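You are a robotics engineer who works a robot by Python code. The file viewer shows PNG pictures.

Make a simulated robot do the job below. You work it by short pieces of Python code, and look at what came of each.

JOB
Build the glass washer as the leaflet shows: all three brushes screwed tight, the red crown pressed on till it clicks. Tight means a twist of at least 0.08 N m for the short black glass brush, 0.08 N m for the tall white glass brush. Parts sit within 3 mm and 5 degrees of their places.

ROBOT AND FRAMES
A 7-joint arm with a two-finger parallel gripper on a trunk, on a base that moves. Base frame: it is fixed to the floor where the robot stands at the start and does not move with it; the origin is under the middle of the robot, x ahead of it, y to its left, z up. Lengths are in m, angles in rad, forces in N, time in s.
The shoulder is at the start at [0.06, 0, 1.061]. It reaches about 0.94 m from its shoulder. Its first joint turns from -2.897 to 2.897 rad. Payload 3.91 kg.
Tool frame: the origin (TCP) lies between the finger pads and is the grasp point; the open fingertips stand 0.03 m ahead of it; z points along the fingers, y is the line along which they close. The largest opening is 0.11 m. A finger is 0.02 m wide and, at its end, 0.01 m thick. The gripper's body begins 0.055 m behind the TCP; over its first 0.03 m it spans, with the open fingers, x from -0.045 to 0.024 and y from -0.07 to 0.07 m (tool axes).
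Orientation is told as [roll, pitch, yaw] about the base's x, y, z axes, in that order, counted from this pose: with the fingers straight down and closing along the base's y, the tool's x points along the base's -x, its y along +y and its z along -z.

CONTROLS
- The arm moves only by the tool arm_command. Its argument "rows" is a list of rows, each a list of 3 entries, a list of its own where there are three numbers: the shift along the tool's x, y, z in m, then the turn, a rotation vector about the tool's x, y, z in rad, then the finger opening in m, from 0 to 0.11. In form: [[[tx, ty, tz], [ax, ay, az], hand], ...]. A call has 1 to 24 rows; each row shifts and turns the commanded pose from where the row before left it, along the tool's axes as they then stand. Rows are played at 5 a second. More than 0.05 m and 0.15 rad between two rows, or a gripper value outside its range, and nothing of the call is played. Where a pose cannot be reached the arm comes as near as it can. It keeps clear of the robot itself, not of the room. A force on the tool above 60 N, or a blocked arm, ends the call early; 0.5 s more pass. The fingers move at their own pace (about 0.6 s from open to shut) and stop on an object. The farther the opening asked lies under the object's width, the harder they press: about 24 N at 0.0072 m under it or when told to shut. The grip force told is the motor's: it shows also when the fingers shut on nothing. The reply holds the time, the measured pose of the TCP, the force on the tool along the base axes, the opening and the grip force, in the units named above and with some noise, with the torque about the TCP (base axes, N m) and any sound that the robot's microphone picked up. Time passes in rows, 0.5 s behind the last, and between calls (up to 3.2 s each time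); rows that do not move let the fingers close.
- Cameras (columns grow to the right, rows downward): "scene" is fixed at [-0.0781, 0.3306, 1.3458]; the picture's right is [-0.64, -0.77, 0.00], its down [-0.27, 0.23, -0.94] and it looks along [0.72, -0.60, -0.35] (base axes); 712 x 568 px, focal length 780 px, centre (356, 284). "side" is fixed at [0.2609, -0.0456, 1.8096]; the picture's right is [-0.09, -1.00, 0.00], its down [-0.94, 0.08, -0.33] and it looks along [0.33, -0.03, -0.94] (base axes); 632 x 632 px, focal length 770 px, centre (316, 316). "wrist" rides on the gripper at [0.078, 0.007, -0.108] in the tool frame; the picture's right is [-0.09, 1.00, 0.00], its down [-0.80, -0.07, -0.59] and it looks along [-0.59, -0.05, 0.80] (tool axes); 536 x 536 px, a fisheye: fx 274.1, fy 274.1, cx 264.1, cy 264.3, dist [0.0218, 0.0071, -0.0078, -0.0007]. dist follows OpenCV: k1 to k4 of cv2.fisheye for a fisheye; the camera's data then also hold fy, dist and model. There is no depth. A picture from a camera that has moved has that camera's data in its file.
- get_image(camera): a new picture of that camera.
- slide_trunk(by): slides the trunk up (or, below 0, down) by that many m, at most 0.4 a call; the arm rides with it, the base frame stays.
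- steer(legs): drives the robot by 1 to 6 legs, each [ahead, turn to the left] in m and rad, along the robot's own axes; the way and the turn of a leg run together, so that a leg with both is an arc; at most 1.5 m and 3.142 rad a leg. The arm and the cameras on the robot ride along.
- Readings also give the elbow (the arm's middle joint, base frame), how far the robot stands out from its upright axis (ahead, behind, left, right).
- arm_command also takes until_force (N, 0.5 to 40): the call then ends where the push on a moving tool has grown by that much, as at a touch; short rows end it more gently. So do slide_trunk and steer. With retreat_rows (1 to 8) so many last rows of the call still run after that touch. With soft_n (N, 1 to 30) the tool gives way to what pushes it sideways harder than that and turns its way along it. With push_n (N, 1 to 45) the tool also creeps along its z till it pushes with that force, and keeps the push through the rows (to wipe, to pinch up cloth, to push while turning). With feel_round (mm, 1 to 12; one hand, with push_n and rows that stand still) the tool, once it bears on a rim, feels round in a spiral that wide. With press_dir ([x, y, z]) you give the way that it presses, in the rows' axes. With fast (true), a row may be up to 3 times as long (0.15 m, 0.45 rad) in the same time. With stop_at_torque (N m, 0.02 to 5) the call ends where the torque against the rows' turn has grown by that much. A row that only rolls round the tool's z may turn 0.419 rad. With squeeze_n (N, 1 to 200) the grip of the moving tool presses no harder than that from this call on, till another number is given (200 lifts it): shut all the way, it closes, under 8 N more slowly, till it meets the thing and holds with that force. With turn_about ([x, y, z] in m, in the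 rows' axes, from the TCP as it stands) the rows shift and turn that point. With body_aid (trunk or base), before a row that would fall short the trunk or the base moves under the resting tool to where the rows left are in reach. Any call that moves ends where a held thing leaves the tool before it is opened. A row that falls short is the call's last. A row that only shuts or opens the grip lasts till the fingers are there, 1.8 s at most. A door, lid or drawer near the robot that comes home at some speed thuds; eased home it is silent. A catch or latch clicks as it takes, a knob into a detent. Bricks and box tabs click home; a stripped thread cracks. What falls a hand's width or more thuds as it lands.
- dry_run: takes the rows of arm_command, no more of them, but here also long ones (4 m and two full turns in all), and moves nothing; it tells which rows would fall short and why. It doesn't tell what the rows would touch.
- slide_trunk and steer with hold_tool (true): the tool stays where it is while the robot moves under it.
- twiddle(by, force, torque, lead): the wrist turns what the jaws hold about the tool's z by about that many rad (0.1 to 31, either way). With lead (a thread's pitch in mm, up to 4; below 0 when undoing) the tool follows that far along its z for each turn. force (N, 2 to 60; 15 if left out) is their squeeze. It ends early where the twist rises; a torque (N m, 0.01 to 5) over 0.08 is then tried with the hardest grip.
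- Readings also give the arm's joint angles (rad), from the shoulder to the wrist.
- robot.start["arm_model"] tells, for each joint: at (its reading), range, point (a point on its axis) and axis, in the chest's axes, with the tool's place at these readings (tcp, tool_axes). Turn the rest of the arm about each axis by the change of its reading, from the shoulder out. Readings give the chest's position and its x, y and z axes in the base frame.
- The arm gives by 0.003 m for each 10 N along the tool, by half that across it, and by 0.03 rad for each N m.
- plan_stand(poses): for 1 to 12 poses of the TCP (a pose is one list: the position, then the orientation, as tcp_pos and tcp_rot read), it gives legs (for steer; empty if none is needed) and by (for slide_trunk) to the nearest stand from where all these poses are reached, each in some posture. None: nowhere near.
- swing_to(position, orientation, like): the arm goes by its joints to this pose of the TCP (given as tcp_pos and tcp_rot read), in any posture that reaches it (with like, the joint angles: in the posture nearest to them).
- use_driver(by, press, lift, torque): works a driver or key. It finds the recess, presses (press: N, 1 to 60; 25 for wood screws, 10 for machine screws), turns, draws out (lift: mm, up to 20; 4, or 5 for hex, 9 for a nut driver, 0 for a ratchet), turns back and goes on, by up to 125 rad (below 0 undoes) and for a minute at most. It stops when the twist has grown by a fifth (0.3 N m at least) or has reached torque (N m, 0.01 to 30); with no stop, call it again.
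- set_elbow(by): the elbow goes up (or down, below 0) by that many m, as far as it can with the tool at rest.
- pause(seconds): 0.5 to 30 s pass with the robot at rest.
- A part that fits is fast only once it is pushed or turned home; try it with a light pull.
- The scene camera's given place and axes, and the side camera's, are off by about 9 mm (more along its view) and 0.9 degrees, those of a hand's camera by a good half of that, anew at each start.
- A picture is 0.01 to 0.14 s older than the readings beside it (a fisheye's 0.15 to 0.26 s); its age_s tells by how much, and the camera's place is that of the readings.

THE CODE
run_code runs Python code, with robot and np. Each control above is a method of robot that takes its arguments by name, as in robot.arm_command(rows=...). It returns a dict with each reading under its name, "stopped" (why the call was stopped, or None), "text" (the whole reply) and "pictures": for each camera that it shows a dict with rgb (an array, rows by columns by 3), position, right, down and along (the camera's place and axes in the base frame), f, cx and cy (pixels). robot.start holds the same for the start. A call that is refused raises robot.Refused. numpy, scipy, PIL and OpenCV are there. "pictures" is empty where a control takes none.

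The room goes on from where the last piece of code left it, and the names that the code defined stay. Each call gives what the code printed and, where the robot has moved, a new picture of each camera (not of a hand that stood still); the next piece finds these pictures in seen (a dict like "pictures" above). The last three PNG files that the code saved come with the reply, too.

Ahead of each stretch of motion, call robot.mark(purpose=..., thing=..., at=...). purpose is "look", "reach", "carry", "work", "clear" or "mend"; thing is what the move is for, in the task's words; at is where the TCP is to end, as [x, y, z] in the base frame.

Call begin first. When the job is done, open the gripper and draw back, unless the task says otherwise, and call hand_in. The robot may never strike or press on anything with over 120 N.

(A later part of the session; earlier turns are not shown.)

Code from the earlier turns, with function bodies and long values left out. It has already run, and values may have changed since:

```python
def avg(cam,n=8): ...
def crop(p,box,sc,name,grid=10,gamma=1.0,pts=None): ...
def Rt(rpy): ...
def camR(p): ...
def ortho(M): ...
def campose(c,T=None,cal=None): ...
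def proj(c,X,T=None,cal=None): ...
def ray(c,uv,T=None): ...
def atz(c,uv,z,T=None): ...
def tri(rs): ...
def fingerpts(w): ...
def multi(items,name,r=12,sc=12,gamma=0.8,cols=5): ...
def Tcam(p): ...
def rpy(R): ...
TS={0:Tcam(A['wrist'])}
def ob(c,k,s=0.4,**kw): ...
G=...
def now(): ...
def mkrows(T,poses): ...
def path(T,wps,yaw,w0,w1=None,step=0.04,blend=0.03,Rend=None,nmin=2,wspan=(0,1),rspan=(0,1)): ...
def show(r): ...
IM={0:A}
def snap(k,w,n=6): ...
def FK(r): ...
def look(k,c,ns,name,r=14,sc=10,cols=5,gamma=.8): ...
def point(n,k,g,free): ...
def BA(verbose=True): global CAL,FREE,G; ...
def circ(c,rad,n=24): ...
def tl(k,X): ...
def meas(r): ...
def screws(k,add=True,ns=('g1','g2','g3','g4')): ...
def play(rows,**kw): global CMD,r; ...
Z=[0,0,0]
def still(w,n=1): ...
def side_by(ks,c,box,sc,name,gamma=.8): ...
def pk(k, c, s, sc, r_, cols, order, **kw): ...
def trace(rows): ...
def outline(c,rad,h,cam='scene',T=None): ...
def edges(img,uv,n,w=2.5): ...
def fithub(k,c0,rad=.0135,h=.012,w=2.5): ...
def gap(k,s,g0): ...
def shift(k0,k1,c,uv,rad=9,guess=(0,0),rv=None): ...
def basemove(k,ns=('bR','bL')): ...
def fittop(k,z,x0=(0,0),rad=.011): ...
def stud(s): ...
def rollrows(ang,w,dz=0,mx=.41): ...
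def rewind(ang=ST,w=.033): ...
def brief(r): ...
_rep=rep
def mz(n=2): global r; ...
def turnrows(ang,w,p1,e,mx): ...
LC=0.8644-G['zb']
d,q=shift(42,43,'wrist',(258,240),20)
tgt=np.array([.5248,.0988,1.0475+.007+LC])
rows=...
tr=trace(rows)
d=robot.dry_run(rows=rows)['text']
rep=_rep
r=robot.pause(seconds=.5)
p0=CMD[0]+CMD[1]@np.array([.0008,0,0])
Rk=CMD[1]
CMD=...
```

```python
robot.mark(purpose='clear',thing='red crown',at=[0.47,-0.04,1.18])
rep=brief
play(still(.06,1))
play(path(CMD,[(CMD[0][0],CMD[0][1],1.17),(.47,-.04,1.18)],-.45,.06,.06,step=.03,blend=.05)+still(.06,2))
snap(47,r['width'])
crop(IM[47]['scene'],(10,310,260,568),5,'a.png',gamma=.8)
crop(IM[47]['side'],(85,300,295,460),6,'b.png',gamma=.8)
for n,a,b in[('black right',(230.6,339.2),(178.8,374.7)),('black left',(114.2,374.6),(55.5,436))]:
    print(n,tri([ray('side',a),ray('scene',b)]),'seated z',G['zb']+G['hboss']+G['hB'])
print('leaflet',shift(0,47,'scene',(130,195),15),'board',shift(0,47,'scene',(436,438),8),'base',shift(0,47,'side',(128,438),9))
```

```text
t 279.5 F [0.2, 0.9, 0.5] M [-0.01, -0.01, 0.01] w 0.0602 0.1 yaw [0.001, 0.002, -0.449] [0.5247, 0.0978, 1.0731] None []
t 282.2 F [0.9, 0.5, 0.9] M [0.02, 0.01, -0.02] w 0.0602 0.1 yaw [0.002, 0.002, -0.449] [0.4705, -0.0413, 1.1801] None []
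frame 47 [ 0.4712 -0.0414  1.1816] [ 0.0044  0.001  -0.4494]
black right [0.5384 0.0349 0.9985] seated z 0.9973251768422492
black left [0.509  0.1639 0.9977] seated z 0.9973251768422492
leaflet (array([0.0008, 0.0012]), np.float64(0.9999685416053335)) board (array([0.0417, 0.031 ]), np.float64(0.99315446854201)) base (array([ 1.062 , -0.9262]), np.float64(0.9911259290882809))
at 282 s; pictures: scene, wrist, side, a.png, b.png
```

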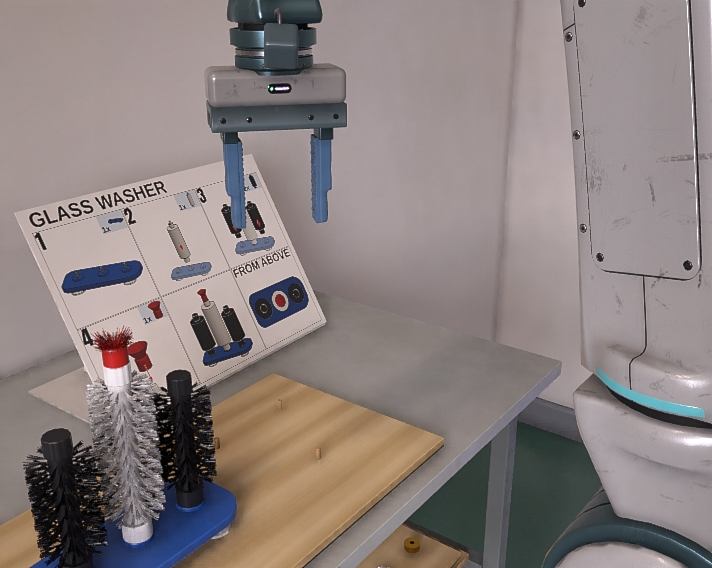

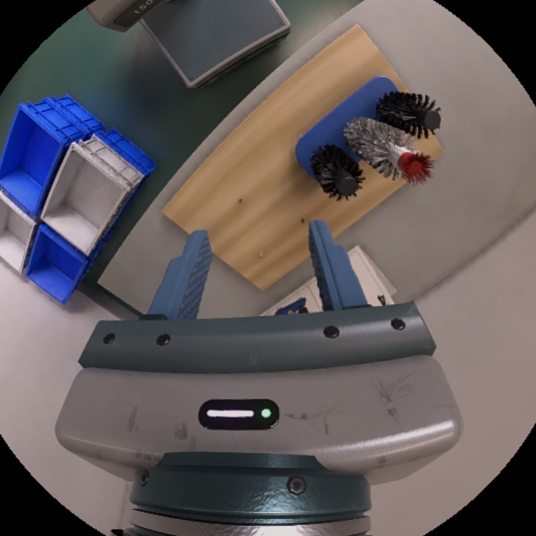

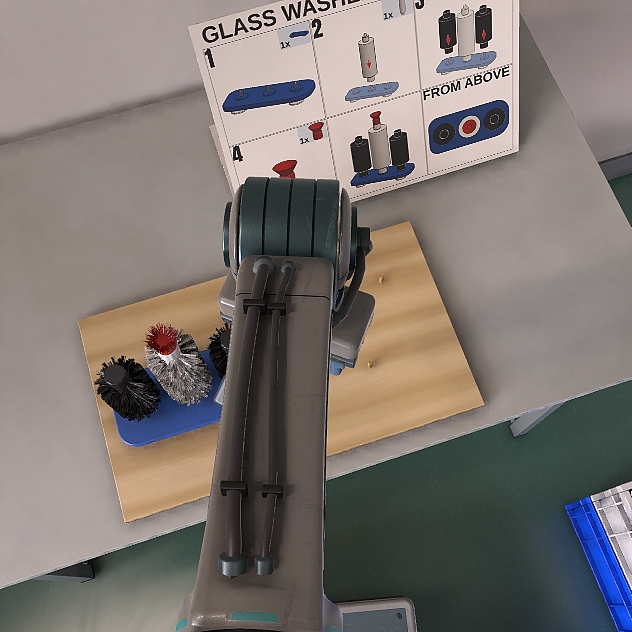

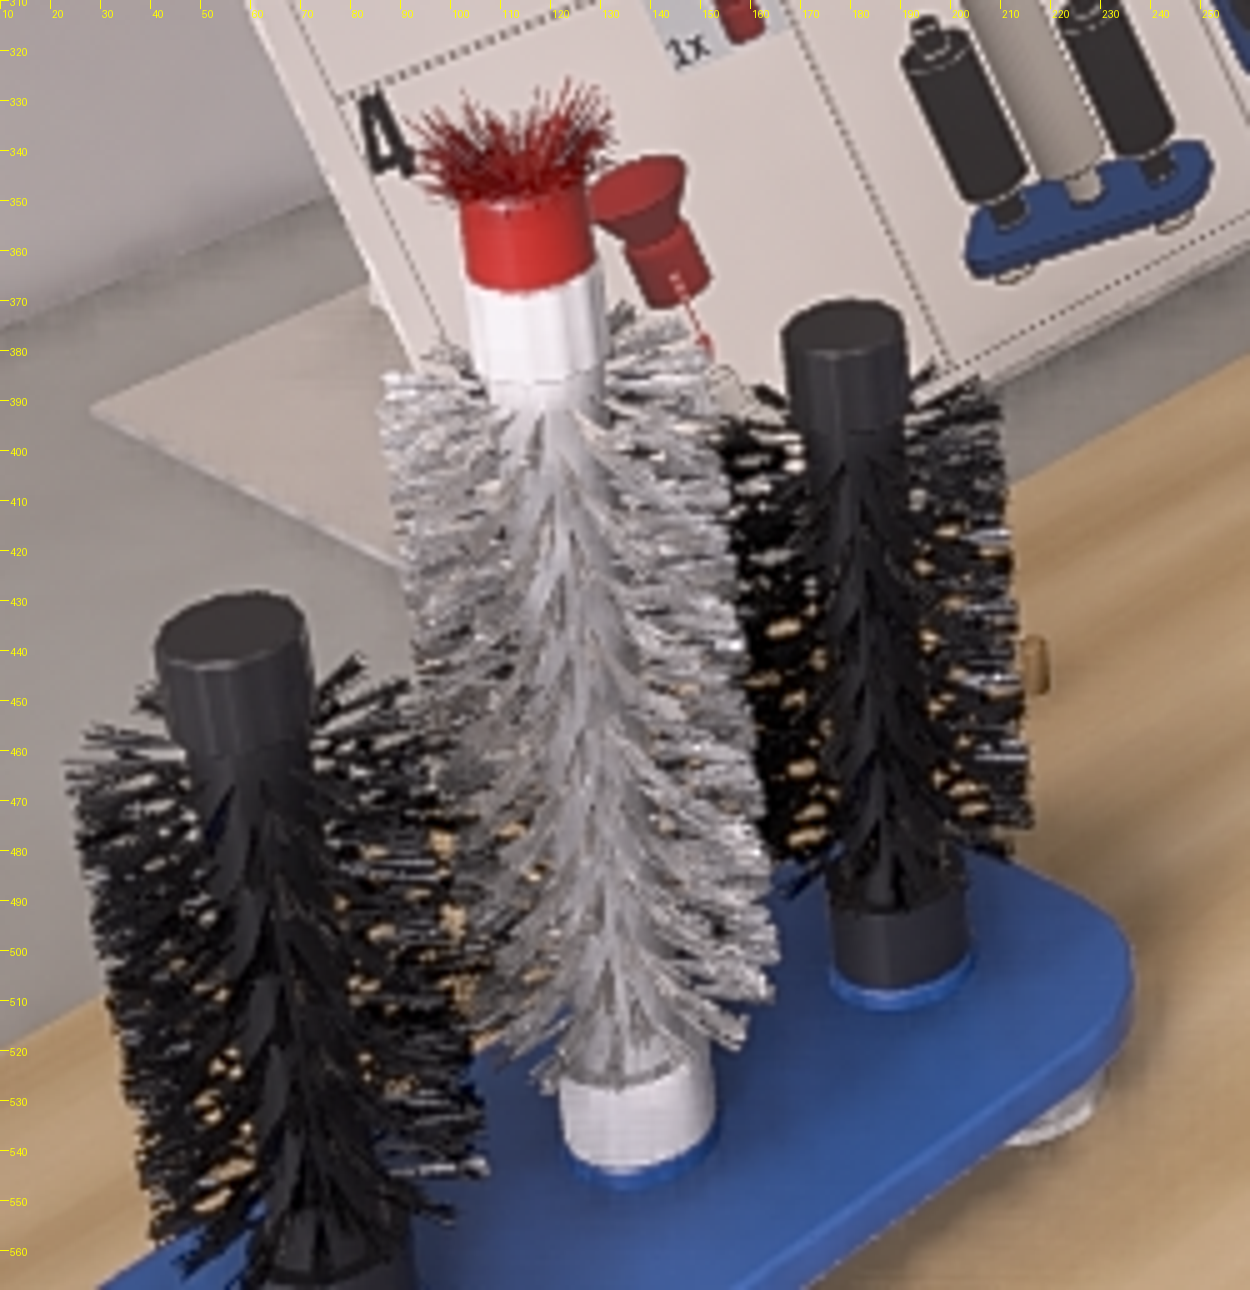

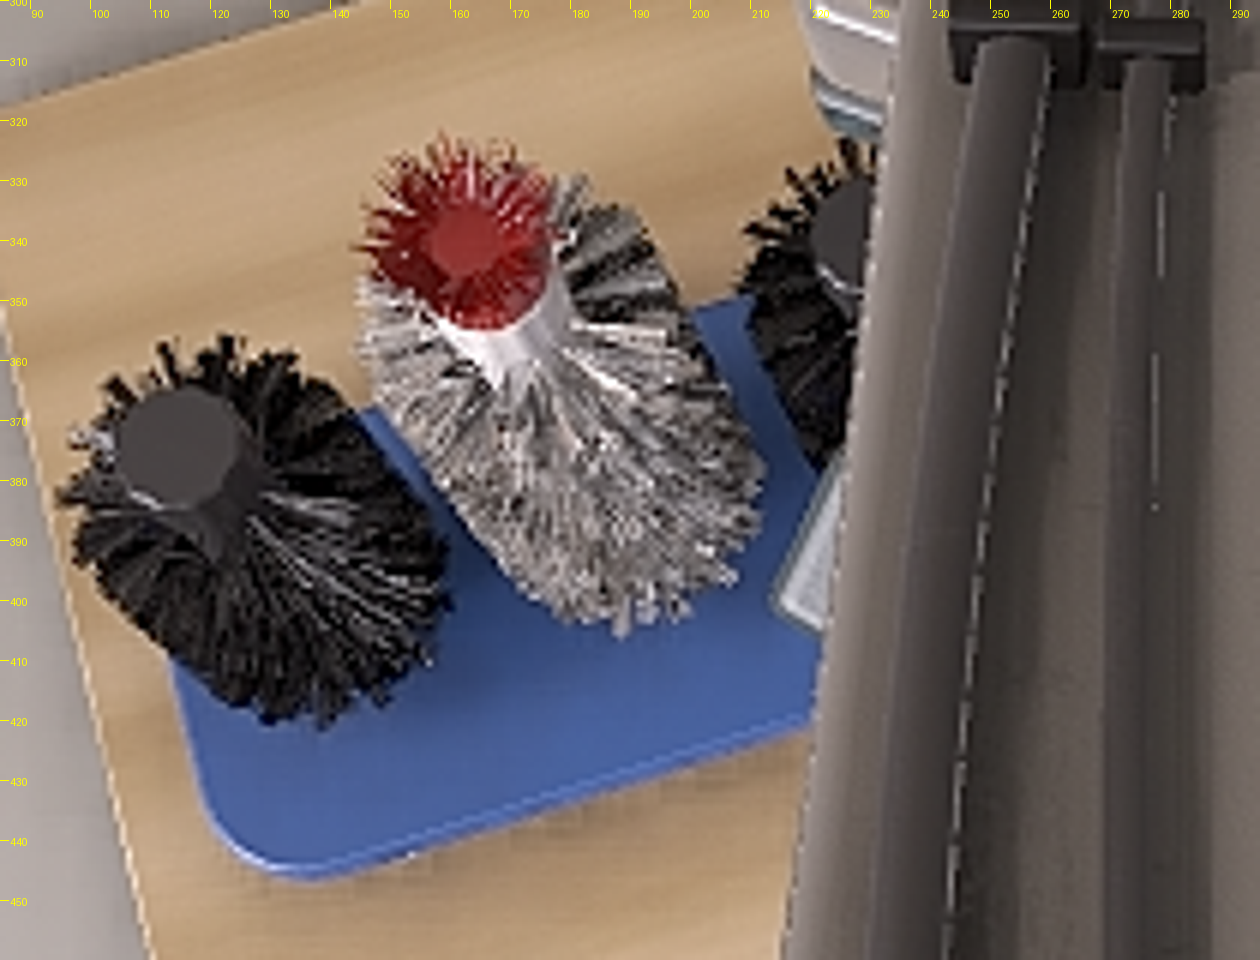

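Request:
hand_in()

```text
Handed in.
```

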